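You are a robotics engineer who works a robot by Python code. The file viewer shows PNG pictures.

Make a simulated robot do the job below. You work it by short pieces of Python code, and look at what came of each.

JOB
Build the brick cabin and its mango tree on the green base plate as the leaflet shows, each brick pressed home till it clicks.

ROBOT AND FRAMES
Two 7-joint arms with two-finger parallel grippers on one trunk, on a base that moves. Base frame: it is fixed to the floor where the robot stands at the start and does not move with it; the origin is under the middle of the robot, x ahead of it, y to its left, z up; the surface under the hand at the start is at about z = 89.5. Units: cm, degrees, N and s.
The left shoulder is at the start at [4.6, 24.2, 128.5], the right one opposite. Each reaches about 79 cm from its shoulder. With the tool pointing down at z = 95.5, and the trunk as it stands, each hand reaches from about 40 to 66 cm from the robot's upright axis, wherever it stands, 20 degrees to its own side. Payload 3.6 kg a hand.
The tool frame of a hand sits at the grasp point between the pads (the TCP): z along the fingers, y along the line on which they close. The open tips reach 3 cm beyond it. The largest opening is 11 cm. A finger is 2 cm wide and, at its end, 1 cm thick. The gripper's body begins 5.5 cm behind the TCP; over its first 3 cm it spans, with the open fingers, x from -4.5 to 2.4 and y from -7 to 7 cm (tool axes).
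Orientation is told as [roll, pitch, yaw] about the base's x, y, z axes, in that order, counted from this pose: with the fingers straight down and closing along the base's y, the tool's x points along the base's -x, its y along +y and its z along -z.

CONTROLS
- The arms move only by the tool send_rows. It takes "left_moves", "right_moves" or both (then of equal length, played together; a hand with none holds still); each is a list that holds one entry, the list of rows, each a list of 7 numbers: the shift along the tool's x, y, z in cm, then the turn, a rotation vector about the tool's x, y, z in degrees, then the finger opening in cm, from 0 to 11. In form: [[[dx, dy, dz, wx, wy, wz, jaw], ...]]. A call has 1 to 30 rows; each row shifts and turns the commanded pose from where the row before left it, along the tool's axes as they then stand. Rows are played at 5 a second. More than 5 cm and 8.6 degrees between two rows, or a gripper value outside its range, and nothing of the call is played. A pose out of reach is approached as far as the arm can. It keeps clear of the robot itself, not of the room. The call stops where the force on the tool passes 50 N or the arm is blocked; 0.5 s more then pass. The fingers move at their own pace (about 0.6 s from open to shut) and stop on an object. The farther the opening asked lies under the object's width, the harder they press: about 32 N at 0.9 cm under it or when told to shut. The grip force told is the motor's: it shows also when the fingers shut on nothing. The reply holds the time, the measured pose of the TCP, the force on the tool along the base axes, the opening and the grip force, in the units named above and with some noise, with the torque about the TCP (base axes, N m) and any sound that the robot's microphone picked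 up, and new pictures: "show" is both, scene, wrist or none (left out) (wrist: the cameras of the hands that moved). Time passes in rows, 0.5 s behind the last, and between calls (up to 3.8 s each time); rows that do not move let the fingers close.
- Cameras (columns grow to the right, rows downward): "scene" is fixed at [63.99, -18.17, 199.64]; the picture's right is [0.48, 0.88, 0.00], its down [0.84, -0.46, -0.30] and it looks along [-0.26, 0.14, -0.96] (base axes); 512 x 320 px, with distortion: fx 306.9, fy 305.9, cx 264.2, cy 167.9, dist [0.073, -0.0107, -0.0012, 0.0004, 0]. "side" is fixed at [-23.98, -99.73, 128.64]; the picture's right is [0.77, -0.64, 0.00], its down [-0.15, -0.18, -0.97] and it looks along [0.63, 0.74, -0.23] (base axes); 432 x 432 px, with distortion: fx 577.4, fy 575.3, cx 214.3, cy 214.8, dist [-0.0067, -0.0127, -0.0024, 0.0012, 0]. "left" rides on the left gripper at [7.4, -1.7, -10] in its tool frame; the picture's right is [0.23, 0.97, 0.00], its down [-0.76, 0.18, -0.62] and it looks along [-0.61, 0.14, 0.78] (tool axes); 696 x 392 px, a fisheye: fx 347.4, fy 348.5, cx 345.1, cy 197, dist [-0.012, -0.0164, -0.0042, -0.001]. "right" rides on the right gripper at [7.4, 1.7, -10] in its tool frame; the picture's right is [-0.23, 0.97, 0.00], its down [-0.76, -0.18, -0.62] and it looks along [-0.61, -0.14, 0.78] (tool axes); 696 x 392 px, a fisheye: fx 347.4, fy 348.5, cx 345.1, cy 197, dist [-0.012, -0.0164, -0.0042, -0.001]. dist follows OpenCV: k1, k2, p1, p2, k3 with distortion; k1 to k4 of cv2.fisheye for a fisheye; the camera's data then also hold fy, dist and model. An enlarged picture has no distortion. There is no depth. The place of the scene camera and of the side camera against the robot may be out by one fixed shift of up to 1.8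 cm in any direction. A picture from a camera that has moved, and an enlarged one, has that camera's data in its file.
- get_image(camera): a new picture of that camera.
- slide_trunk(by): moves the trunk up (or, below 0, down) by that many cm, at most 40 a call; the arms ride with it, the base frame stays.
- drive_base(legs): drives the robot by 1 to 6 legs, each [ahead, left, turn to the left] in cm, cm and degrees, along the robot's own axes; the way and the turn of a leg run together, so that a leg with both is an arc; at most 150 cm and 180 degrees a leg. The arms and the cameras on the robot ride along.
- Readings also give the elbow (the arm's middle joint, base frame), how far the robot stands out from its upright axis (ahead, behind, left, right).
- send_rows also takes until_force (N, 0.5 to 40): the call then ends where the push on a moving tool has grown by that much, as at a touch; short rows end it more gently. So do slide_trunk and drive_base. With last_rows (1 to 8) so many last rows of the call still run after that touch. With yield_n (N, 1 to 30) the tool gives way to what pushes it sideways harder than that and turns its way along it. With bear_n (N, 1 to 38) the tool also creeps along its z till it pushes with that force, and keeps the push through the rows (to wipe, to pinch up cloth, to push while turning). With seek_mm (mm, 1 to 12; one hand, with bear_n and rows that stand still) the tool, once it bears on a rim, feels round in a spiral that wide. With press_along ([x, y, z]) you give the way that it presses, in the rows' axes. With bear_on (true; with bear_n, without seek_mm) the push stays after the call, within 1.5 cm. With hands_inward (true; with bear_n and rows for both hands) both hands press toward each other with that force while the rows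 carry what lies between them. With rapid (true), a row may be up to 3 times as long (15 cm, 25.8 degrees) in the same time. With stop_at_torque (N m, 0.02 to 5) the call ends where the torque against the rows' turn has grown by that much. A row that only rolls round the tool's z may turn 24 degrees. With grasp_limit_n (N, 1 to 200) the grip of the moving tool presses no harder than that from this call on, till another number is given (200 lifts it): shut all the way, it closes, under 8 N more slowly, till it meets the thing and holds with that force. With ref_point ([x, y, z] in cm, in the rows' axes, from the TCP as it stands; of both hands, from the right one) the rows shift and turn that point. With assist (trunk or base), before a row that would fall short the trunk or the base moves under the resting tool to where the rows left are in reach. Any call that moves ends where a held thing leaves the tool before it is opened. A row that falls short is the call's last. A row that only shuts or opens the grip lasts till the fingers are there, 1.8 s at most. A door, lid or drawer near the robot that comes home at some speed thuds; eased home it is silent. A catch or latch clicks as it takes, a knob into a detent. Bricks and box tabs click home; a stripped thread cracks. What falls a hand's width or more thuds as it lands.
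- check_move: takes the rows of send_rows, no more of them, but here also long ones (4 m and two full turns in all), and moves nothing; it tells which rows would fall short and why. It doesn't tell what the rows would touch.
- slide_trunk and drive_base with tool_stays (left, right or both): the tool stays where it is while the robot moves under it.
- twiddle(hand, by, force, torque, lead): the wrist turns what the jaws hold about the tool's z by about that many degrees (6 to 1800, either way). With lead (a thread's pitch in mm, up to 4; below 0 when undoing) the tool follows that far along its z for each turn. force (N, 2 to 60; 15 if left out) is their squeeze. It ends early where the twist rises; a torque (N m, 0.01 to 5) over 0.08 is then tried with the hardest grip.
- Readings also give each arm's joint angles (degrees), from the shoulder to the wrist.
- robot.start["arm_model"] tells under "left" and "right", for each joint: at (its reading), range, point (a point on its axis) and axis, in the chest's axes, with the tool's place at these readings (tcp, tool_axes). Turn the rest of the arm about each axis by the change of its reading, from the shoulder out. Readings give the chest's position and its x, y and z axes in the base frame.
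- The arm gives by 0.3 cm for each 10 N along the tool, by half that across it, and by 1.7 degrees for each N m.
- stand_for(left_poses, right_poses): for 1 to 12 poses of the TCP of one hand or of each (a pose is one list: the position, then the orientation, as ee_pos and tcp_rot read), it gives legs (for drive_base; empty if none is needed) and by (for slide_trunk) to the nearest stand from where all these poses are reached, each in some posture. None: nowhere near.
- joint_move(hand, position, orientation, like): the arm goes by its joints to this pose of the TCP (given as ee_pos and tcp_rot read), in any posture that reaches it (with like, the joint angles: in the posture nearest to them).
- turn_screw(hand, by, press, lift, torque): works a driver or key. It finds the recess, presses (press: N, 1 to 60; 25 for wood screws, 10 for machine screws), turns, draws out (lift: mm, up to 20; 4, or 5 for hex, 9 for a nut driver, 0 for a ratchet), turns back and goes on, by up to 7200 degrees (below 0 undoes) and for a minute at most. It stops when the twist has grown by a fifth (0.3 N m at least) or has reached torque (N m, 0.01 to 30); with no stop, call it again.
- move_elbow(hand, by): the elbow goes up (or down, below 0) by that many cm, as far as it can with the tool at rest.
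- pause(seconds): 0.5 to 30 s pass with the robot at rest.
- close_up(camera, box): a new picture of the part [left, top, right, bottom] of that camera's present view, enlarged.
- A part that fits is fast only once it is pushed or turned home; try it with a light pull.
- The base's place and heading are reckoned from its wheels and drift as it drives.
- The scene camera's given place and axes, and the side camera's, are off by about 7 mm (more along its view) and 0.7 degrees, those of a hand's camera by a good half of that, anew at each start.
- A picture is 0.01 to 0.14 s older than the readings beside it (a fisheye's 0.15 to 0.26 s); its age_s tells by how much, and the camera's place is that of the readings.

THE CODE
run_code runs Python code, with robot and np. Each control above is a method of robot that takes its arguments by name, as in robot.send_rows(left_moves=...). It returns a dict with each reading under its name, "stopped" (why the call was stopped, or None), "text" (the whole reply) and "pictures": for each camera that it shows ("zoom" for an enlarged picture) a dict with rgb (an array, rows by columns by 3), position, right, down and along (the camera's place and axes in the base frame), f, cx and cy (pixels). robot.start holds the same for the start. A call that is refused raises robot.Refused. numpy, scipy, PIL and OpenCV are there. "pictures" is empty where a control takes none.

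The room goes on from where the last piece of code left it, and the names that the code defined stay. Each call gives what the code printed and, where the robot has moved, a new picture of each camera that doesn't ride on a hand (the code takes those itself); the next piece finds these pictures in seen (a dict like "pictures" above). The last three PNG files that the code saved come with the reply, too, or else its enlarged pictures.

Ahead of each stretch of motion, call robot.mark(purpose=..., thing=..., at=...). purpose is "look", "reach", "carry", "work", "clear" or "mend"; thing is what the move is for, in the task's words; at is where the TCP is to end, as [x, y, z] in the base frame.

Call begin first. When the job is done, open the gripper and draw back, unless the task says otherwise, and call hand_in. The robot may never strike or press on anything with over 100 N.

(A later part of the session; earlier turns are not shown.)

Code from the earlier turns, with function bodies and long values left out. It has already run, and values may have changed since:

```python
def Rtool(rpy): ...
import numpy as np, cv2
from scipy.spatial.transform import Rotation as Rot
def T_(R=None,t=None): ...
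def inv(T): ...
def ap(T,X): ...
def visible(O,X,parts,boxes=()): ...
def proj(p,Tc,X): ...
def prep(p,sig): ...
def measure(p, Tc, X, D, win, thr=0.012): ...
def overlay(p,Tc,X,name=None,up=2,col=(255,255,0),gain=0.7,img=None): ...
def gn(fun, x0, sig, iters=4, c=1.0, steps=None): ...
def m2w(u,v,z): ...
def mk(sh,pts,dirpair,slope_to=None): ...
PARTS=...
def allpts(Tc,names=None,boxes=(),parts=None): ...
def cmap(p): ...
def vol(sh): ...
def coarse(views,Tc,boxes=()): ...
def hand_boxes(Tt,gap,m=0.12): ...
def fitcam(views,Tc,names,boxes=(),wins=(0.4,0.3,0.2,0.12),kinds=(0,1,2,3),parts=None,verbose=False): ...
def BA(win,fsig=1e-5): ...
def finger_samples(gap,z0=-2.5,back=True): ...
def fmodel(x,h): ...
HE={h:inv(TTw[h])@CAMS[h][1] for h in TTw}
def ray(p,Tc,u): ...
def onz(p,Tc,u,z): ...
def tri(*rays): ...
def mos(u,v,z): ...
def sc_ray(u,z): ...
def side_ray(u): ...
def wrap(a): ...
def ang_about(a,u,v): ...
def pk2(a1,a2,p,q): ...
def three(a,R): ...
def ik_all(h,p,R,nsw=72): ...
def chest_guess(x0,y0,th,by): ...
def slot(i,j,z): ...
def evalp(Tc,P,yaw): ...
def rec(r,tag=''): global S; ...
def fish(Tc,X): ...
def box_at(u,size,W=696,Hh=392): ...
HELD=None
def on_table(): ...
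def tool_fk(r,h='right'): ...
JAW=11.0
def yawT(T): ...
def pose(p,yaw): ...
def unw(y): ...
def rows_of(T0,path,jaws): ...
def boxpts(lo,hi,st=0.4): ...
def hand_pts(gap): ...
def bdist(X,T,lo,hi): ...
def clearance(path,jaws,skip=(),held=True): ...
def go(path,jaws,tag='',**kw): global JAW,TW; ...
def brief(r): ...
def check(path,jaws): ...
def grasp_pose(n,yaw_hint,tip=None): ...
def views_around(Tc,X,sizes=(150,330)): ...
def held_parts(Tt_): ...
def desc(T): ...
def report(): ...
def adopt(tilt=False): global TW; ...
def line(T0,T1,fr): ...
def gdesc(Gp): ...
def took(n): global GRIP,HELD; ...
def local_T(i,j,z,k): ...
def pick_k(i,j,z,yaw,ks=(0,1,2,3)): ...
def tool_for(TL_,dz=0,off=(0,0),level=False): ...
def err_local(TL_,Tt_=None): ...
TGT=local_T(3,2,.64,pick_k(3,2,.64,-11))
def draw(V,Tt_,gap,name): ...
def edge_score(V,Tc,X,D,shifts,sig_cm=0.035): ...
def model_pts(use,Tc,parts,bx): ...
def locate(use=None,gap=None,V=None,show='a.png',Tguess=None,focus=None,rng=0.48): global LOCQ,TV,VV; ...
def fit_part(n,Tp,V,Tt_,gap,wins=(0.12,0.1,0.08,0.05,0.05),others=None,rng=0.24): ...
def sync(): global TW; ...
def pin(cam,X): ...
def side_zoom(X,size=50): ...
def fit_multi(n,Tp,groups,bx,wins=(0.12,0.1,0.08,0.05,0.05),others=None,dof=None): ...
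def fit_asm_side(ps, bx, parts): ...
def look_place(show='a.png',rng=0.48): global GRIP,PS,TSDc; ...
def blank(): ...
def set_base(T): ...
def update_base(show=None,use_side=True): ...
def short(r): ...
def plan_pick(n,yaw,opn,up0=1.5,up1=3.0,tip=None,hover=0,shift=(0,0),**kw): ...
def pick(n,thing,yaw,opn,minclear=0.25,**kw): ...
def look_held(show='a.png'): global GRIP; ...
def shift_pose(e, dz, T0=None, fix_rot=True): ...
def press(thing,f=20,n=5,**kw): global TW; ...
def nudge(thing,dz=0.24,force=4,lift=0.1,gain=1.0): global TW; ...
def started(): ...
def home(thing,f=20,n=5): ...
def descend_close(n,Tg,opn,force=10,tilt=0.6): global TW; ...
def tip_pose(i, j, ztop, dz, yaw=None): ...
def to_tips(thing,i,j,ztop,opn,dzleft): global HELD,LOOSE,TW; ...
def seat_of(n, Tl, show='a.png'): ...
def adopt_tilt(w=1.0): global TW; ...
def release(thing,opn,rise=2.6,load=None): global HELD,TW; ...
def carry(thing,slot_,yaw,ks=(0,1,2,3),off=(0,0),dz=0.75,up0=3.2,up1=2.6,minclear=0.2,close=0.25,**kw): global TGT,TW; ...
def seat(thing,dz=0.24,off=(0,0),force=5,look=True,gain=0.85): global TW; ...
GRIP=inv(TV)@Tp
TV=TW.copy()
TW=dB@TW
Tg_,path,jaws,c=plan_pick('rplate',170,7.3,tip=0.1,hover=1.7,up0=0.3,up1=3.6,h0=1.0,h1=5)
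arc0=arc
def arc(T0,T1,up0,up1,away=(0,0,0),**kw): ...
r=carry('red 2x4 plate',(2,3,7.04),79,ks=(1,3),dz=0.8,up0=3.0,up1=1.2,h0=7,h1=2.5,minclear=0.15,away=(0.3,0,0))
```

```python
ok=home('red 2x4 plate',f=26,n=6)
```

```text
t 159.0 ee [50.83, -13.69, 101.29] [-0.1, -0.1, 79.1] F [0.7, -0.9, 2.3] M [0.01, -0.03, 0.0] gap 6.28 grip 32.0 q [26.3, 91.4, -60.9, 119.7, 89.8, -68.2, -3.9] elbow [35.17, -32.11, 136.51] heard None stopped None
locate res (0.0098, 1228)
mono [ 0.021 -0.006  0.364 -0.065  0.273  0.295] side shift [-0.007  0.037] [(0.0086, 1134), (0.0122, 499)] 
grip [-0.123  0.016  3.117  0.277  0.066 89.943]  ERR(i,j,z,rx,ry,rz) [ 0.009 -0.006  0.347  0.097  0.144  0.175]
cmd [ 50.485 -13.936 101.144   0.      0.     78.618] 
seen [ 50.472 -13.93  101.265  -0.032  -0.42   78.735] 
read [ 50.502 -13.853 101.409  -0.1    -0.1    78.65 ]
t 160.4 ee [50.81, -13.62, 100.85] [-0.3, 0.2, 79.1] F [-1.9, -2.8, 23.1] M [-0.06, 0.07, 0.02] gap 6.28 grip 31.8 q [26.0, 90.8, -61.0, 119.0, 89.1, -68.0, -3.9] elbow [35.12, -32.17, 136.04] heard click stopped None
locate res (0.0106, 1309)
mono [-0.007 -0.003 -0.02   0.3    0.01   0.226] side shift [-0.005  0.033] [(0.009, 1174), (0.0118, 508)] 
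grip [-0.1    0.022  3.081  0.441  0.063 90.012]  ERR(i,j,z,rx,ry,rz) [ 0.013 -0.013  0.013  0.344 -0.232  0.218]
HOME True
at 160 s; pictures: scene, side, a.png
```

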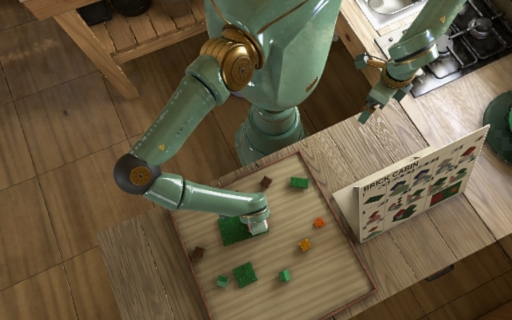

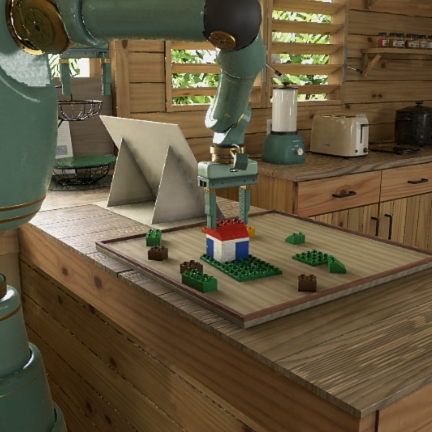

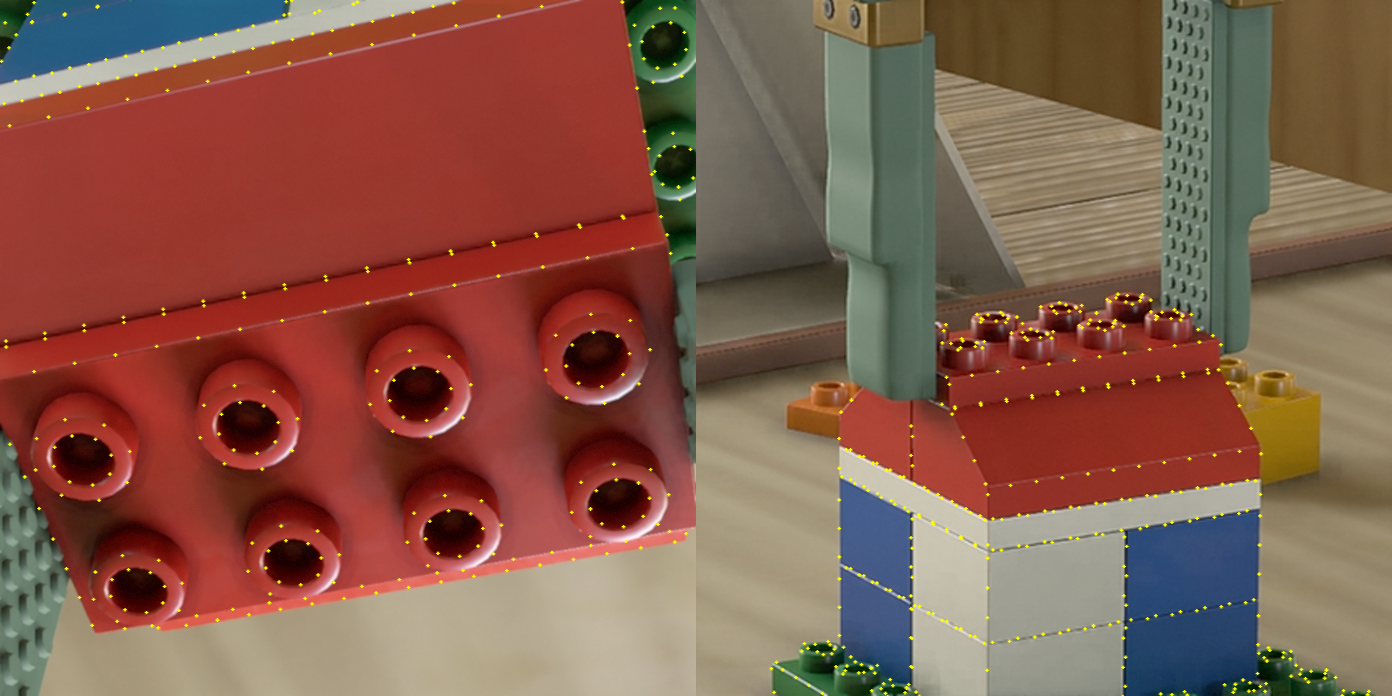

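```python
def arc(T0,T1,up0,up1,h0=None,h1=None,vmax=4.0,wmax=7.8,v0=0.5,v1=0.25,acc=0.9,bulge=(0,0,0),c0=(0,0,0),c1=(0,0,0)):
    p0,p1=T0[:3,3],T1[:3,3]; ez=np.array([0,0,1.]); a=p0+up0*ez; b=p1+up1*ez
    L=np.linalg.norm((b-a)[:2]); top=max(a[2],b[2])+min(4.0,0.25*L+0.5)
    h0=top-a[2] if h0 is None else h0; h1=top-b[2] if h1 is None else h1
    t=np.linspace(0,1,200)[:,None]; B=(1-t)**3*a+3*(1-t)**2*t*(a+h0*ez+c0)+3*(1-t)*t*t*(b+h1*ez+c1)+t**3*b+(4*t*(1-t))**2*np.array(bulge)
    P=np.vstack([np.linspace(p0,a,30)[:-1],B,np.linspace(b,p1,30)[1:]]); t=t[:,0]
    f=np.r_[np.zeros(29),t*t*(3-2*t),np.ones(29)]
    y0,y1=unw(yawT(T0)),unw(yawT(T1)); dl=np.linalg.norm(np.diff(P,axis=0),axis=1); s=np.r_[0,np.cumsum(dl)]; sm=(s[1:]+s[:-1])/2
    v=np.minimum(vmax,np.minimum(np.sqrt(v0**2+2*acc*sm),np.sqrt(v1**2+2*acc*0.6*(s[-1]-sm))))
    dt=np.maximum(dl/v,np.abs(np.diff(f)*(y1-y0))/wmax)+1e-9; tt=np.r_[0,np.cumsum(dt)]; N=int(np.ceil(tt[-1]))
    e0=Rot.from_matrix(Rtool([0,0,y0]).T@T0[:3,:3]).as_rotvec(); e1=Rot.from_matrix(Rtool([0,0,y1]).T@T1[:3,:3]).as_rotvec(); out=[]
    for k in range(1,N+1):
        u=tt[-1]*k/N; p=[np.interp(u,tt,P[:,c]) for c in range(3)]; g=np.interp(u,tt,f)
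        out.append(T_(Rtool([0,0,y0+g*(y1-y0)])@Rot.from_rotvec(e0*(1-g)+e1*g).as_matrix(),p))
    return out
def plan_pick(n,yaw,opn,up0=1.5,up1=3.0,tip=None,hover=0,shift=(0,0),**kw):
    Tg=grasp_pose(n,yaw,tip); Tg=Tg@T_(None,[shift[0],shift[1],0]); Te=T_(None,[0,0,hover])@Tg
    path=arc(TW,Te,up0,max(up1-hover,0.8),**kw); N=len(path)
    jaws=[JAW+(opn-JAW)*min(1,max(0,(k-0.5))/max(1,(N-7))) for k in range(N)]
    cl=clearance(path,jaws); print(n,'rows',N,'clear',[c[0] for c in cl],'others',min(clearance(path,jaws,skip=(n,))))
    return Tg,path,jaws,min(cl)[0]
def look_held(show='a.png'):
    global GRIP,TV
    gap=S['right_finger_gap']; T0=PARTS[HELD][1]; locate(show=None,V=views_around(TW@HE['right'],ap(TW,np.array([0,0,3.0])),(170,392)))
    if LOCQ[1]<300 or np.linalg.norm(TV[:3,3]-TW[:3,3])>0.5: TV=TW.copy()
    Tp,e,nn=fit_part(HELD,TV@GRIP,VV,TV,gap,rng=0.36); GRIP=inv(TV)@Tp; print('grip',gdesc(GRIP),'res',round(e,4),nn)
    if show: draw(VV,TV,gap,show)
r=release('red 2x4 plate',7.4,rise=2.2); dB=update_base(); TW=dB@TW
r=pick('brownC','brown trunk brick',89,4.4,tip=0.8,up0=0.3,up1=4.0,h0=2.0,h1=7.0,c1=(-1.5,0,0),minclear=0.5)
```

```text
t 162.3 ee [50.83, -13.51, 103.01] [0.3, -0.1, 79.1] F [0.4, 0.7, -0.4] M [-0.03, 0.01, -0.03] gap 7.37 grip 0.0 q [27.1, 93.4, -59.4, 121.4, 93.0, -70.1, -4.0] elbow [34.93, -32.39, 137.36] heard None stopped None
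base moved [-0.037  0.015 -0.125] res 0.0213 4021
brownC rows 10 clear [2.11, 2.61, 2.69, 2.34, 3.61, 3.71, 1.81, 0.73, 0.6, 0.6] others (1.6, 'rplate')
t 165.8 ee [39.79, -15.89, 94.35] [0.2, -0.1, 90.0] F [-0.1, 0.0, 1.1] M [-0.06, -0.03, 0.0] gap 3.07 grip 31.9 q [17.3, 93.3, -78.4, 126.1, 56.4, -47.9, 0.0] elbow [33.93, -32.55, 136.48] heard None stopped None
locate res (0.0096, 1221)
grip [   0.016    0.012    3.634    0.032   -0.19  -179.602] res 0.0107 699
cmd [ 39.434 -16.056  94.544   0.      0.     89.364] 
seen [ 39.45  -16.066  94.404   0.022  -0.307  89.476] 
read [ 39.445 -15.967  94.469   0.2    -0.1    89.55 ]
at 166 s; pictures: scene, side, a.png
```

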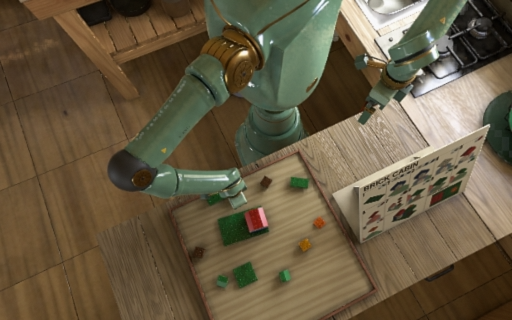

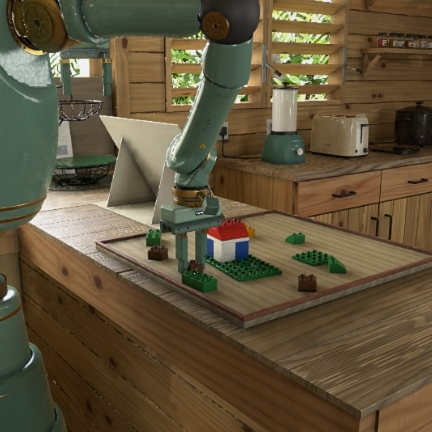

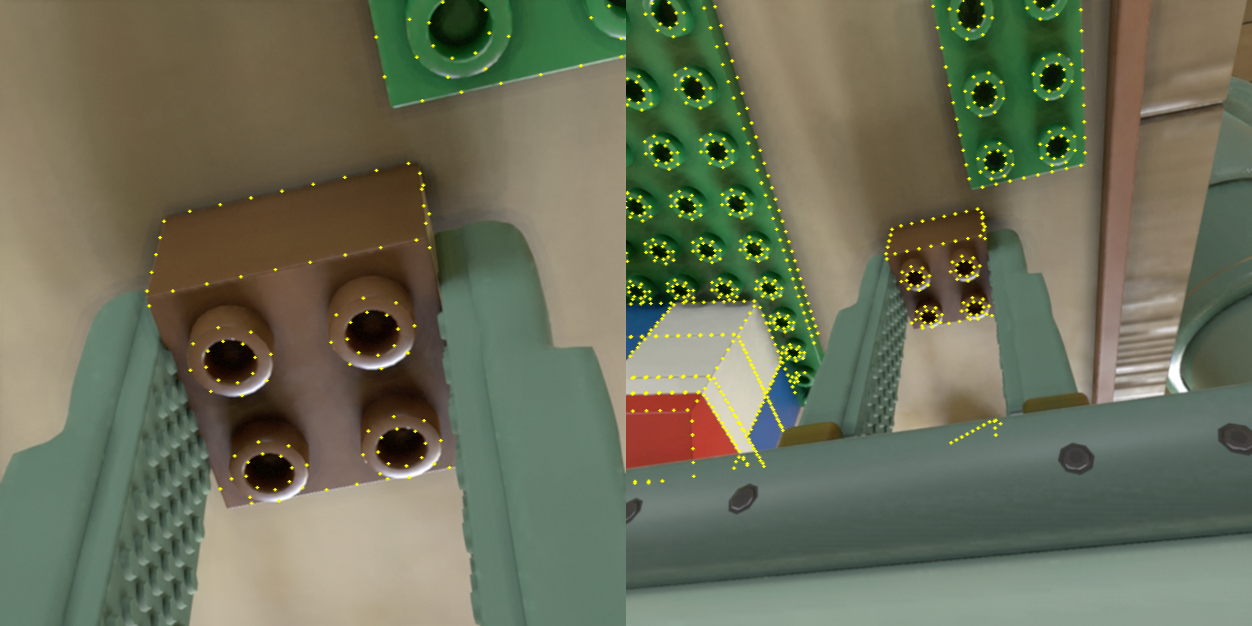

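```python
r=carry('brown trunk brick',(8,3,.64),79,dz=0.8,up0=2.8,up1=1.2,h0=1.5,h1=3.0,bulge=(-0.5,-1.0,0))
e=err_local(TGT); assert max(abs(e[0]),abs(e[1]))<0.35 and LOCQ[0]<0.014
ok=home('brown trunk brick',f=16)
```

```text
rows 10 to [ 48.608 -23.135  95.835   0.      0.     77.98 ] clear [1.41, 1.5, 1.78, 2.9, 3.37, 3.22, 2.71, 1.72, 0.82, 0.37] (0.37, 'base')
t 168.5 ee [49.05, -22.87, 95.64] [0.1, 0.0, 78.7] F [0.4, 0.4, 0.6] M [0.0, -0.04, 0.01] gap 3.07 grip 31.8 q [21.0, 95.2, -71.7, 107.1, 87.9, -45.1, -25.0] elbow [34.02, -32.22, 137.64] heard None stopped None
locate res (0.0088, 1128)
mono [ 0.126 -0.026  0.831  0.215  0.547  0.296] side shift [-0.009  0.007] [(0.0084, 660), (0.0087, 279)] 
grip [   0.017    0.005    3.616    0.342    0.348 -179.476]  ERR(i,j,z,rx,ry,rz) [ 0.118 -0.016  0.804  0.316  0.359  0.294]
cmd [ 48.608 -23.135  95.835   0.      0.     77.98 ] 
seen [ 48.562 -23.247  95.821   0.025  -0.01   78.15 ] 
read [ 48.65  -23.019  95.759   0.1     0.     78.25 ]
t 170.1 ee [49.05, -22.73, 95.34] [0.1, 0.0, 78.2] F [0.2, 0.7, 0.6] M [0.05, 0.03, 0.01] gap 3.07 grip 31.7 q [20.9, 94.4, -71.7, 106.7, 87.3, -45.1, -24.1] elbow [34.36, -32.51, 137.44] heard None stopped None
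locate res (0.0089, 1082)
mono [ 0.015 -0.017  0.415  0.161  0.583  0.033] side shift [0.047 0.012] [(0.0081, 660), (0.0085, 277)] 
grip [   0.01     0.008    3.625    0.234    0.345 -179.512]  ERR(i,j,z,rx,ry,rz) [ 0.002 -0.008  0.378  0.21   0.345  0.012]
cmd [ 48.596 -23.152  95.257   0.      0.     77.856] 
seen [ 48.595 -23.141  95.404   0.024  -0.     77.903] 
read [ 48.651 -22.879  95.459   0.1     0.     77.75 ]
t 171.4 ee [49.04, -22.92, 94.95] [0.1, 0.2, 78.1] F [-1.1, 0.3, 16.9] M [-0.12, 0.2, 0.0] gap 3.07 grip 32.0 q [20.7, 93.6, -71.7, 105.8, 87.2, -45.3, -24.2] elbow [34.24, -32.41, 136.88] heard click stopped None
locate res (0.0088, 1023)
mono [ 0.006 -0.01   0.04   0.211  0.524 -0.038] side shift [0.04  0.013] [(0.0088, 659), (0.0111, 240)] 
grip [   0.006    0.006    3.626    0.269    0.413 -179.535]  ERR(i,j,z,rx,ry,rz) [-0.002 -0.003  0.009  0.225  0.202  0.007]
HOME True
at 171 s; pictures: scene, side, a.png
```

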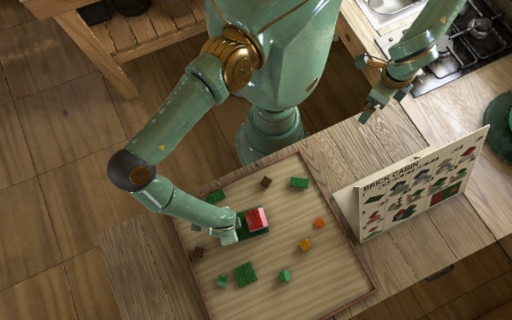

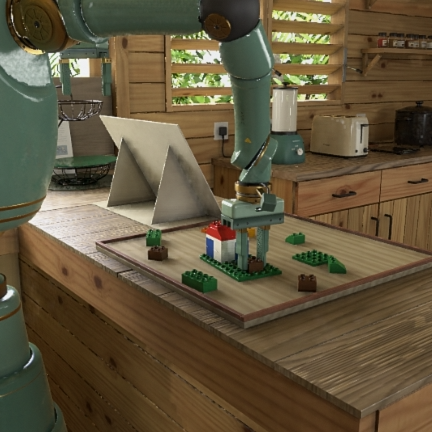

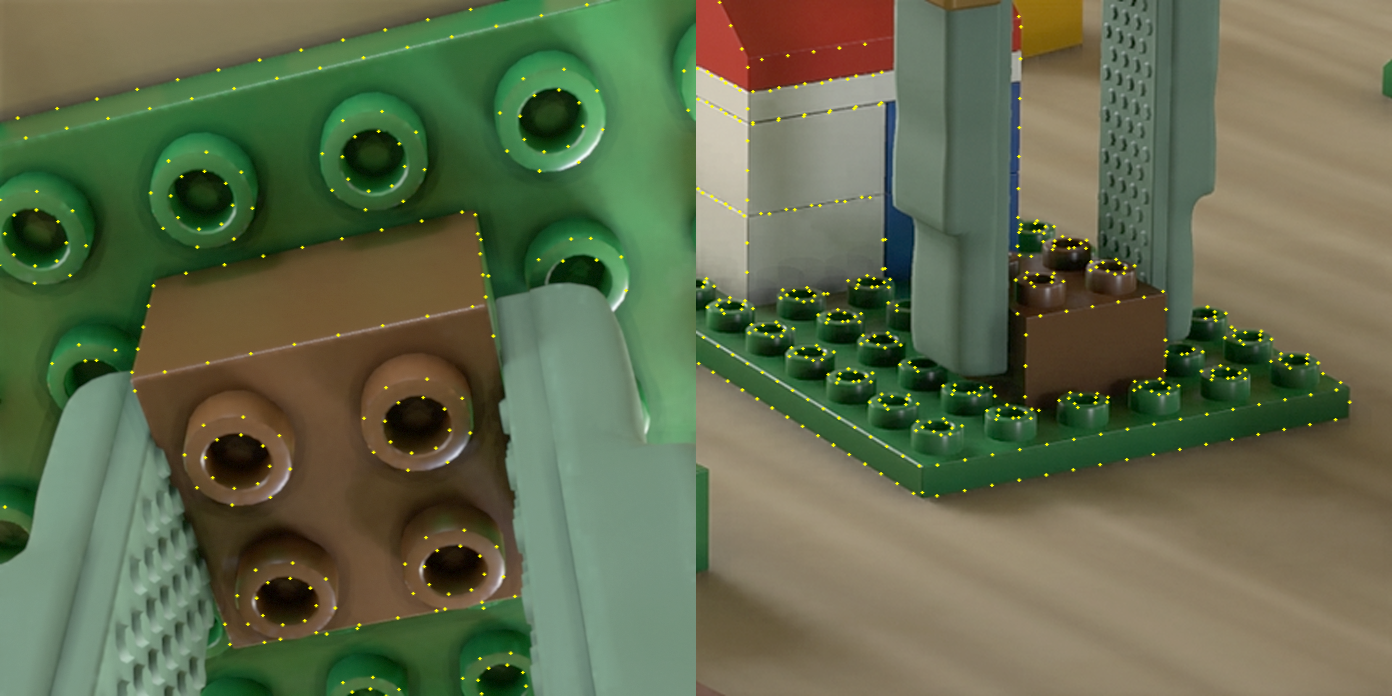

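```python
r=release('brown trunk brick',4.4,rise=2.6); dB=update_base(); TW=dB@TW
r=pick('brownB','brown trunk brick',119.6,4.4,tip=0.8,up0=0.4,up1=3.0,h0=2.0,h1=4.0,c0=(-6,0,0),bulge=(-1.5,-0.5,0),minclear=0.5)
assert 2.9<S['right_finger_gap']<3.25 and abs(GRIP[0,3])<0.35
r=carry('brown trunk brick',(8,3,2.56),79,dz=0.8,up0=2.8,up1=1.0,h0=3.0,h1=2.5,c1=(-4,0,0),bulge=(-2.0,-1.0,0))
```

```text
t 173.3 ee [49.03, -22.73, 97.56] [0.0, 0.3, 78.2] F [-0.6, 0.0, 0.2] M [-0.02, 0.0, -0.04] gap 4.43 grip 0.0 q [21.3, 97.7, -70.3, 109.9, 89.5, -47.0, -23.8] elbow [33.68, -32.68, 138.61] heard None stopped None
base moved [-0.008  0.018 -0.137] res 0.0221 3489
brownB rows 12 clear [1.51, 1.94, 2.5, 1.55, 2.83, 4.14, 3.86, 2.96, 1.83, 0.74, 0.6, 0.6] others (1.51, 'brownC')
t 177.2 ee [40.25, -3.79, 94.56] [0.2, -0.1, 119.8] F [-0.4, 0.9, -0.4] M [-0.01, -0.05, 0.02] gap 3.03 grip 31.9 q [18.8, 73.6, -68.2, 130.9, 64.4, -79.7, -11.4] elbow [36.53, -29.25, 126.55] heard None stopped None
locate res (0.0132, 259)
grip [0.05  0.014 3.836 0.244 0.345 0.27 ] res 0.0094 660
cmd [ 39.982  -4.017  94.544   0.      0.    119.612] 
seen [ 39.982  -4.017  94.544   0.      0.    119.612] 
read [ 40.     -3.871  94.679   0.2    -0.1   119.35 ]
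rows 12 to [ 48.623 -23.097  97.957   0.      0.     77.972] clear [2.7, 3.54, 4.37, 5.18, 3.84, 2.54, 2.39, 2.63, 2.12, 1.62, 0.88, 0.36] (0.36, 'brownC')
t 180.3 ee [48.95, -22.55, 97.79] [-0.1, 0.1, 78.4] F [0.0, 0.0, -0.5] M [-0.01, 0.01, -0.02] gap 3.03 grip 31.8 q [18.9, 98.3, -68.2, 110.5, 89.2, -46.3, -23.6] elbow [33.54, -32.61, 139.62] heard None stopped None
locate res (0.0104, 1418)
mono [-0.102 -0.156  0.787  0.227  0.021 -0.131] side shift [-0.012  0.011] [(0.0096, 662), (0.0093, 293)] 
grip [ 0.08   0.019  3.786 -0.071  0.208  0.406]  ERR(i,j,z,rx,ry,rz) [-0.099 -0.158  0.781  0.197 -0.193  0.111]
cmd [ 48.623 -23.097  97.957   0.      0.     77.972] 
seen [ 48.492 -22.938  97.888  -0.126  -0.016  77.946] 
read [ 48.553 -22.698  97.909  -0.1     0.1    77.95 ]
at 180 s; pictures: scene, side, a.png
```

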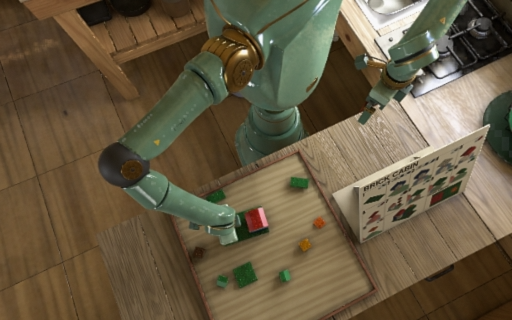

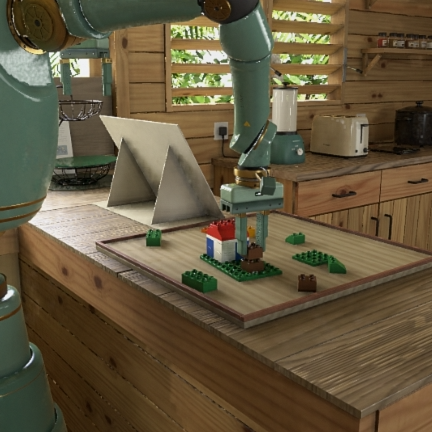

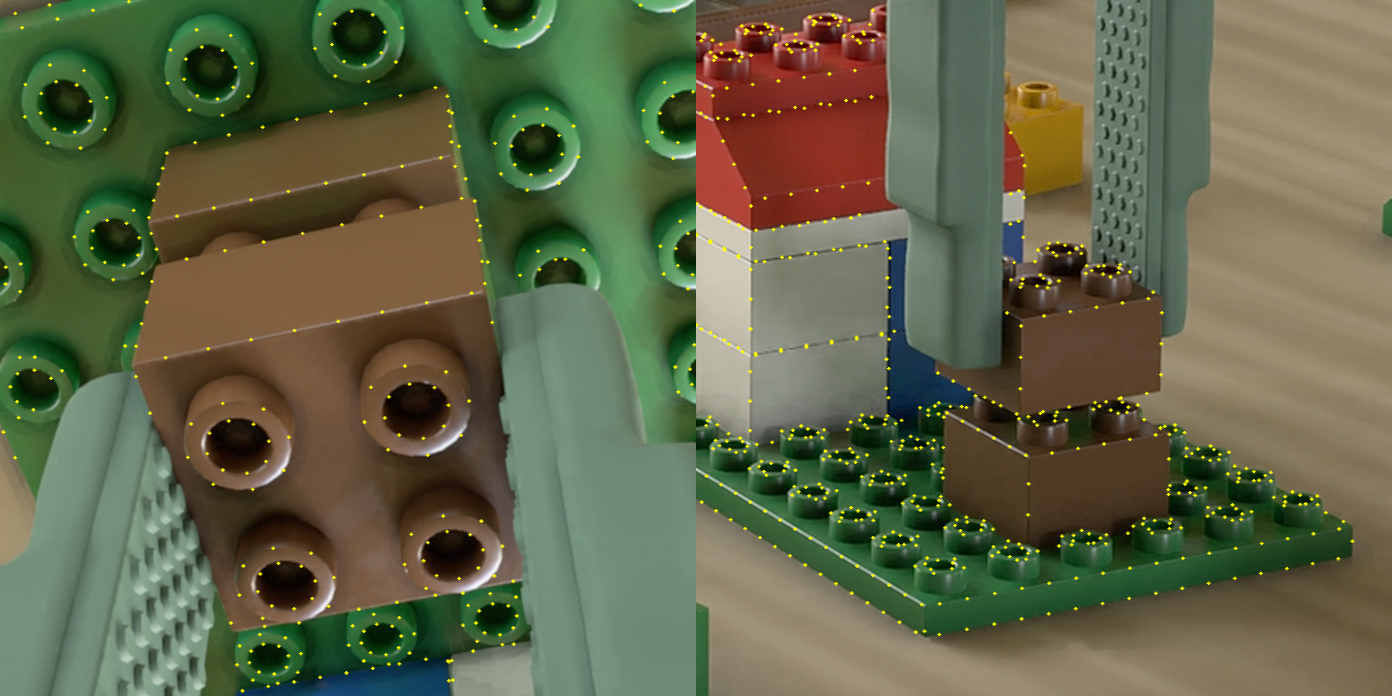

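```python
ok=home('brown trunk brick',f=16)
if ok:
    r=release('brown trunk brick',4.4,rise=2.4); dB=update_base(); TW=dB@TW
    r=pick('brownA','brown trunk brick',42.6,4.3,tip=0.8,up0=0.3,up1=3.0,h0=1.5,h1=5.0,minclear=0.25)
    assert 2.9<S['right_finger_gap']<3.25 and abs(GRIP[0,3])<0.35
    r=carry('brown trunk brick',(8,3,4.48),79,dz=0.8,up0=2.5,up1=1.0,h0=6.0,h1=2.5)
```

```text
t 181.9 ee [49.03, -22.83, 97.37] [-0.1, 0.1, 78.5] F [-0.9, 0.1, 1.8] M [0.0, 0.03, 0.02] gap 3.03 grip 32.1 q [18.7, 97.5, -68.2, 109.4, 89.2, -46.2, -24.1] elbow [34.0, -32.53, 138.81] heard None stopped None
locate res (0.0102, 1352)
mono [ 0.01  -0.006  0.34   0.407 -0.124 -0.186] side shift [-0.029  0.02 ] [(0.0093, 657), (0.0087, 295)] 
grip [ 0.078  0.01   3.795 -0.159  0.204  0.357]  ERR(i,j,z,rx,ry,rz) [ 0.017 -0.008  0.341  0.283 -0.247  0.009]
cmd [ 48.606 -23.048  97.347   0.      0.     77.835] 
seen [ 48.606 -23.079  97.457  -0.124   0.042  77.894] 
read [ 48.63  -22.979  97.489  -0.1     0.1    78.05 ]
t 183.1 ee [49.03, -22.84, 97.01] [-0.1, 0.2, 78.5] F [-2.0, -0.8, 14.6] M [0.03, 0.11, 0.02] gap 3.03 grip 31.6 q [18.6, 96.8, -68.2, 108.7, 89.1, -46.1, -24.3] elbow [33.98, -32.34, 138.7] heard click stopped None
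locate res (0.0099, 1321)
mono [-0.008  0.002  0.012  0.482 -0.07  -0.228] side shift [-0.031  0.02 ] [(0.01, 660), (0.0084, 292)] 
grip [ 0.073  0.009  3.796 -0.158  0.011  0.358]  ERR(i,j,z,rx,ry,rz) [ 0.009 -0.005  0.022  0.268 -0.191  0.017]
HOME True
t 185.2 ee [49.19, -22.89, 99.41] [-0.1, 0.2, 78.5] F [-0.4, -0.2, 0.5] M [0.0, 0.0, -0.01] gap 4.42 grip 0.1 q [19.1, 100.6, -67.0, 111.9, 91.9, -47.4, -24.7] elbow [33.52, -33.04, 140.69] heard None stopped None
base moved [-0.023  0.079  0.157] res 0.0215 3583
brownA rows 10 clear [1.8, 2.16, 2.72, 4.07, 4.45, 3.22, 1.66, 0.65, 0.55, 0.55] others (0.59, 'rimR')
t 188.7 ee [50.7, -35.11, 94.54] [0.1, 0.3, 42.6] F [0.1, -0.7, 2.1] M [-0.04, 0.0, -0.05] gap 3.05 grip 31.3 q [18.0, 94.2, -75.0, 82.3, 119.6, -39.1, -31.9] elbow [34.17, -32.7, 137.21] heard None stopped None
locate res (0.0103, 331)
grip [-0.055  0.003  3.87   0.001  0.296 90.56 ] res 0.0111 666
cmd [ 50.294 -35.44   94.544   0.      0.     42.563] 
seen [ 50.176 -35.42   94.63    0.047   0.282  42.018] 
read [ 50.204 -35.272  94.659   0.1     0.3    42.15 ]
rows 10 to [ 48.686 -23.193  99.911   0.      0.     77.839] clear [1.31, 2.21, 4.78, 5.18, 3.67, 2.86, 2.58, 1.86, 0.88, 0.37] (0.37, 'brownB')
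t 191.4 ee [49.25, -22.96, 99.71] [0.3, 0.0, 78.5] F [-0.1, 0.1, 0.4] M [0.01, 0.02, -0.05] gap 3.05 grip 31.5 q [16.9, 101.5, -65.0, 112.0, 93.4, -46.8, -26.2] elbow [33.66, -32.86, 141.15] heard None stopped None
locate res (0.0115, 1542)
mono [0.073 0.017 0.807 0.024 0.325 0.264] side shift [-0.01  0.01] [(0.0097, 659), (0.0094, 290)] 
grip [-0.05   0.008  3.842 -0.105  0.36  90.581]  ERR(i,j,z,rx,ry,rz) [0.07  0.017 0.797 0.067 0.181 0.375]
cmd [ 48.686 -23.193  99.911   0.      0.     77.839] 
seen [ 48.713 -23.271  99.881   0.293  -0.072  78.192] 
read [ 48.849 -23.111  99.829   0.3     0.     78.05 ]
at 191 s; pictures: scene, side, a.png
```

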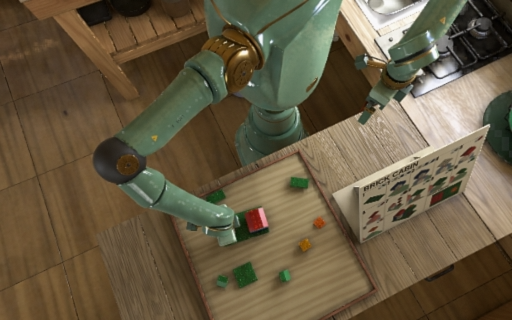

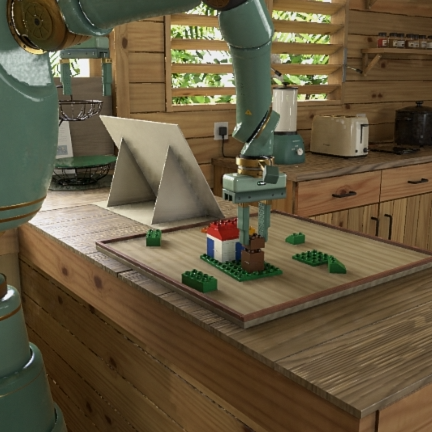

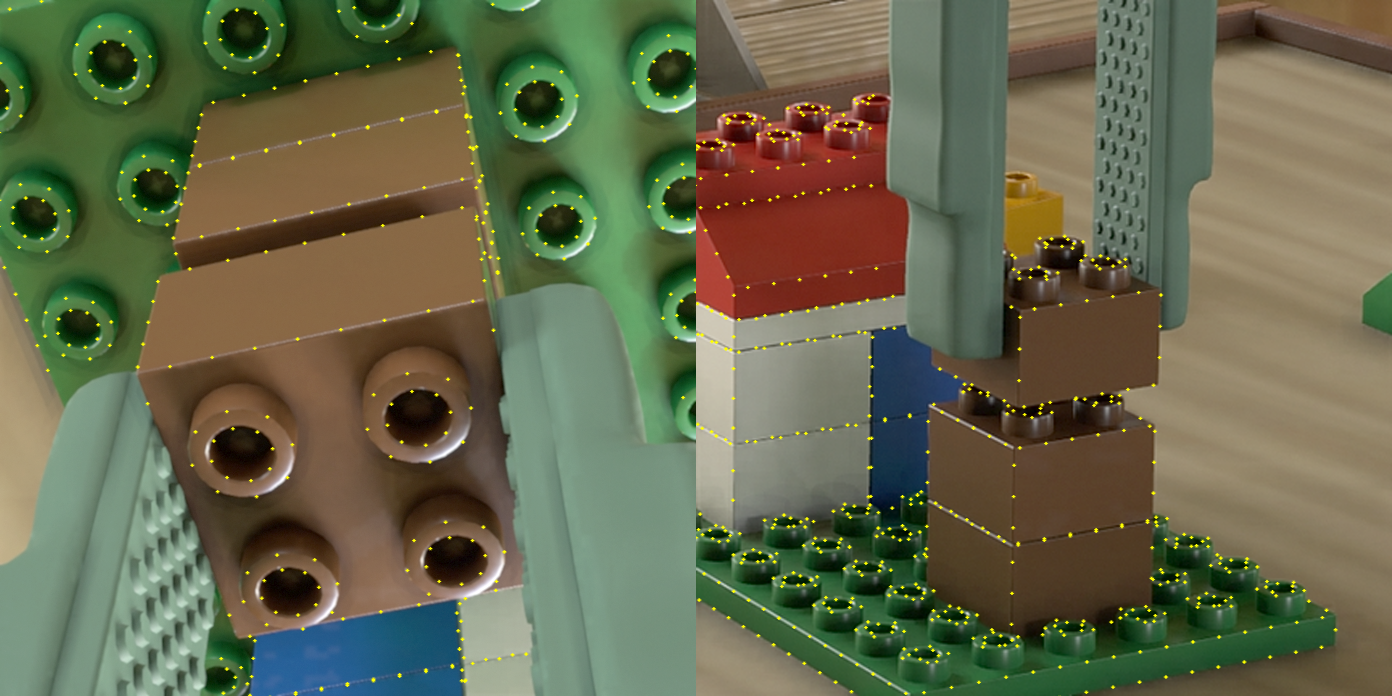

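```python
ok=home('brown trunk brick',f=16)
if ok:
    r=release('brown trunk brick',4.4,rise=2.4); dB=update_base(); TW=dB@TW
    Tg_,path,jaws,c=plan_pick('gplate',85,7.6,tip=0.1,hover=1.6,up0=0.3,up1=3.6,h0=1.5,h1=6); assert c>0.3
    t=robot.check_move(right_moves=[rows_of(TW,path+[Tg_],jaws+[7.6])])['text']; assert 'every row is in reach' in t,t
    robot.mark(purpose='reach',thing='green 4x4 plate',at=Tg_[:3,3].round(1).tolist())
    r=go(path+[path[-1]]*2,jaws+[7.6]*2,'hover gplate'); short(r)
    locate(V=views_around(TW@HE['right'],PARTS['gplate'][1][:3,3]+[0,0,1],(200,392))); report()
```

```text
t 193.3 ee [49.2, -22.91, 99.23] [0.3, 0.1, 78.1] F [-1.1, -0.3, 0.7] M [-0.02, 0.04, 0.03] gap 3.05 grip 32.1 q [16.6, 100.7, -65.0, 111.3, 92.9, -46.7, -25.5] elbow [33.7, -32.57, 140.57] heard None stopped stopped in row 7 (right hand): the force on the tool changed by as much as was asked; the commanded pose now lies on the row's line, as far along as the tool got
locate res (0.0115, 1512)
mono [ 0.015 -0.002  0.312  0.162  0.437 -0.348] side shift [-0.041  0.001] [(0.009, 661), (0.0077, 291)] 
grip [-0.038  0.013  3.821 -0.084  0.297 90.553]  ERR(i,j,z,rx,ry,rz) [ 0.027 -0.011  0.326  0.029  0.25  -0.18 ]
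cmd [ 48.711 -23.209  99.464   0.      0.     77.817] 
seen [ 48.698 -23.218  99.388   0.269  -0.164  77.665] 
read [ 48.8   -23.06   99.349   0.3     0.1    77.65 ]
t 194.4 ee [49.11, -22.85, 99.03] [0.2, 0.2, 78.1] F [-3.0, -0.4, 11.9] M [-0.05, 0.05, 0.01] gap 3.05 grip 32.3 q [16.4, 100.0, -65.0, 110.8, 92.3, -46.7, -25.3] elbow [33.58, -32.5, 140.44] heard click stopped None
locate res (0.0111, 1493)
mono [ 0.047 -0.01   0.082  0.029 -0.228 -0.249] side shift [-0.044  0.001] [(0.0139, 656), (0.0085, 291)] 
grip [-0.073 -0.007  3.899  0.032  0.403 90.409]  ERR(i,j,z,rx,ry,rz) [-0.01   0.012  0.003  0.169 -0.045 -0.291]
HOME True
t 196.4 ee [49.12, -22.99, 101.28] [0.2, 0.2, 78.1] F [0.2, -0.1, 0.1] M [-0.01, -0.04, -0.03] gap 4.42 grip 0.0 q [17.1, 103.8, -63.8, 113.8, 95.4, -47.9, -25.9] elbow [33.23, -32.66, 142.22] heard None stopped None
base moved [0.031 0.017 0.007] res 0.0225 3781
gplate rows 10 clear [1.73, 2.03, 2.1, 3.12, 5.25, 5.45, 3.84, 2.39, 1.47, 1.12] others (1.73, 'brownA')
t 198.9 ee [64.48, -25.0, 95.12] [0.2, 0.1, 85.4] F [0.3, -0.8, 0.0] M [0.04, -0.01, -0.04] gap 7.6 grip 0.0 q [26.7, 71.3, -47.9, 67.3, 102.7, -75.7, -51.1] elbow [38.61, -27.93, 127.31] heard None stopped None
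locate res (0.0073, 1585)
cmd [ 64.011 -25.35   95.444   0.      0.     85.003] 
seen [ 63.968 -25.459  95.26    0.259   0.192  84.978] 
read [ 64.063 -25.27   95.239   0.2     0.1    84.95 ]
at 199 s; pictures: scene, side, a.png
```

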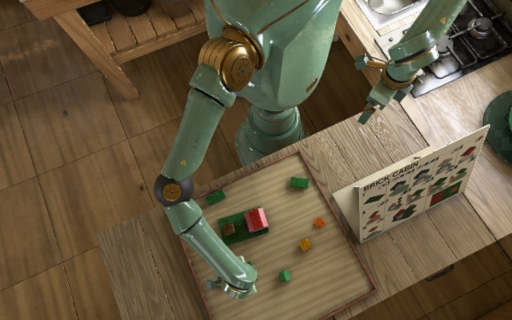

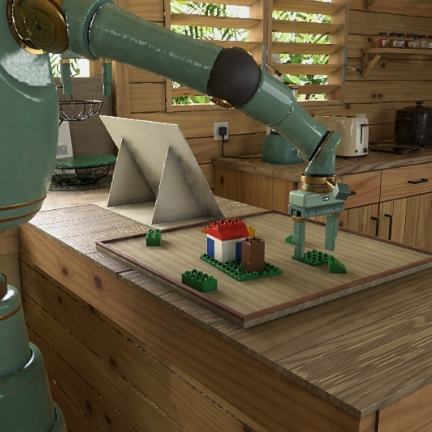

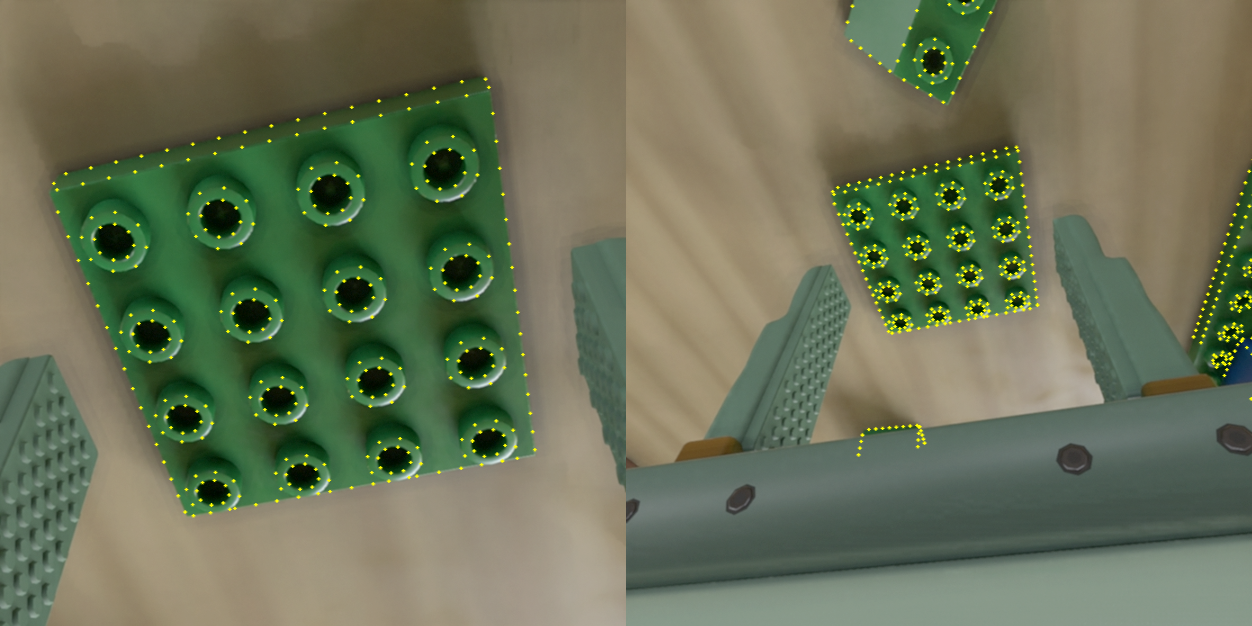

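```python
r=descend_close('gplate',Tg_,7.6,tilt=0.6)
assert not r['stopped']
took('gplate'); look_held(); report()
assert 6.1<S['right_finger_gap']<6.45 and abs(GRIP[0,3])<0.3 and GRIP[2,3]<3.3
r=carry('green 4x4 plate',(8,3,6.4),79,dz=0.8,up0=2.5,up1=1.2,h0=8,h1=2.5)
```

```text
t 201.4 ee [64.45, -24.73, 93.71] [0.2, 0.1, 85.4] F [-0.1, -0.9, 1.9] M [-0.02, 0.02, 0.0] gap 6.25 grip 32.0 q [26.9, 68.9, -48.0, 64.6, 101.4, -74.8, -52.3] elbow [39.01, -27.17, 126.1] heard None stopped None
locate res (0.0078, 149)
grip [   0.201    0.012    3.097    0.152    0.044 -179.917] res 0.0068 1974
cmd [ 64.011 -25.35   93.844   0.      0.     85.003] 
seen [ 64.011 -25.35   93.844   0.      0.     85.003] 
read [ 64.035 -25.     93.829   0.2     0.1    84.95 ]
rows 11 to [ 48.758 -22.978 101.058   0.      0.     78.323] clear [1.83, 1.98, 3.69, 5.85, 4.2, 2.96, 2.91, 2.62, 1.88, 0.87, 0.37] (0.37, 'brownA')
t 204.3 ee [49.14, -22.51, 100.81] [0.0, 0.1, 78.7] F [0.6, -0.2, 0.4] M [0.01, 0.0, -0.01] gap 6.25 grip 32.3 q [16.1, 103.3, -63.1, 113.9, 94.1, -47.4, -25.3] elbow [33.32, -32.57, 142.05] heard None stopped None
locate res (0.0122, 1047)
mono [-0.088  0.034  0.741  0.159  0.011 -0.083] side shift [-0.005  0.025] [(0.0085, 1902), (0.0114, 875)] 
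grip [   0.204    0.018    3.083    0.183    0.081 -179.877]  ERR(i,j,z,rx,ry,rz) [-0.079  0.029  0.762  0.226  0.012 -0.088]
cmd [ 48.758 -22.978 101.058   0.      0.     78.323] 
seen [ 48.808 -22.901 101.006  -0.044   0.069  78.195] 
read [ 48.743 -22.66  100.929   0.      0.1    78.25 ]
at 204 s; pictures: scene, side, a.png
```

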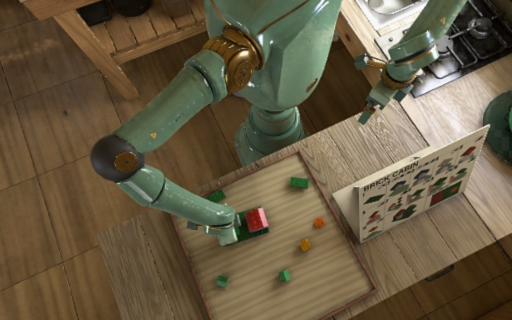

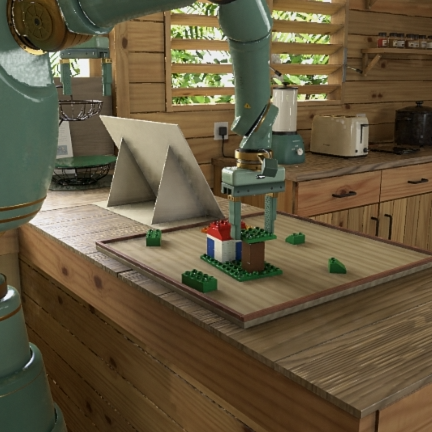

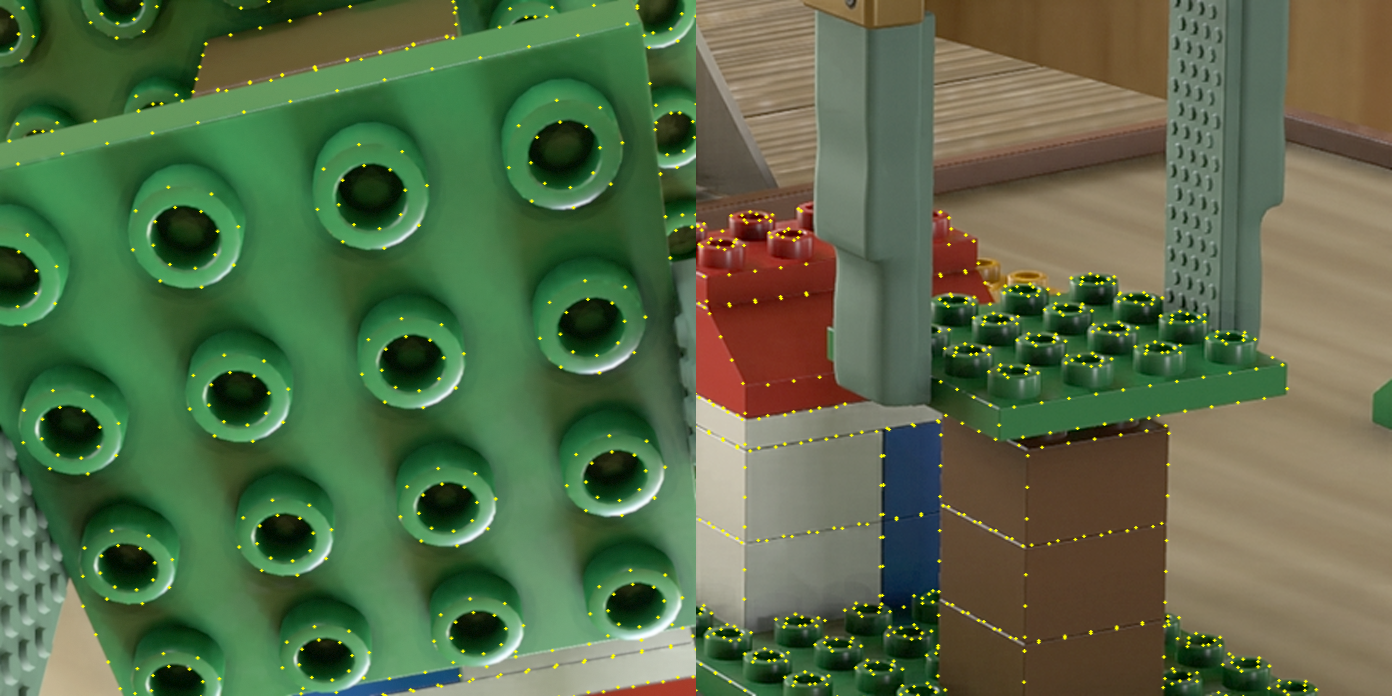

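```python
ok=home('green 4x4 plate',f=16,n=6)
```

```text
t 205.9 ee [49.09, -22.77, 100.48] [-0.1, 0.1, 78.7] F [1.9, -0.6, 1.5] M [-0.02, -0.01, -0.04] gap 6.25 grip 31.7 q [15.8, 102.8, -63.4, 113.5, 93.3, -46.9, -25.1] elbow [33.4, -32.58, 141.55] heard None stopped None
locate res (0.0117, 911)
mono [-0.001 -0.01   0.319  0.253  0.012 -0.267] side shift [0.01  0.011] [(0.0081, 1897), (0.0117, 880)] 
grip [   0.209    0.017    3.078    0.102    0.099 -179.84 ]  ERR(i,j,z,rx,ry,rz) [ 0.012 -0.014  0.344  0.242  0.035 -0.236]
cmd [ 48.77  -22.962 100.484   0.      0.     78.283] 
seen [ 48.743 -22.976 100.582  -0.141   0.062  78.009] 
read [ 48.691 -22.919 100.599  -0.1     0.1    78.25 ]
t 207.3 ee [49.23, -22.79, 100.21] [-0.1, 0.2, 78.7] F [-1.2, -1.6, 18.8] M [-0.01, 0.09, -0.03] gap 6.25 grip 32.7 q [15.6, 102.0, -63.4, 112.8, 93.0, -47.0, -25.1] elbow [33.74, -32.47, 141.41] heard click stopped None
locate res (0.0111, 875)
mono [-0.008 -0.007 -0.028  0.277 -0.073 -0.238] side shift [0.013 0.008] [(0.0086, 1900), (0.0114, 880)] 
grip [   0.21     0.017    3.075    0.145    0.118 -179.843]  ERR(i,j,z,rx,ry,rz) [ 0.006 -0.012  0.001  0.305 -0.036 -0.205]
HOME True
at 207 s; pictures: scene, side, a.png
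```

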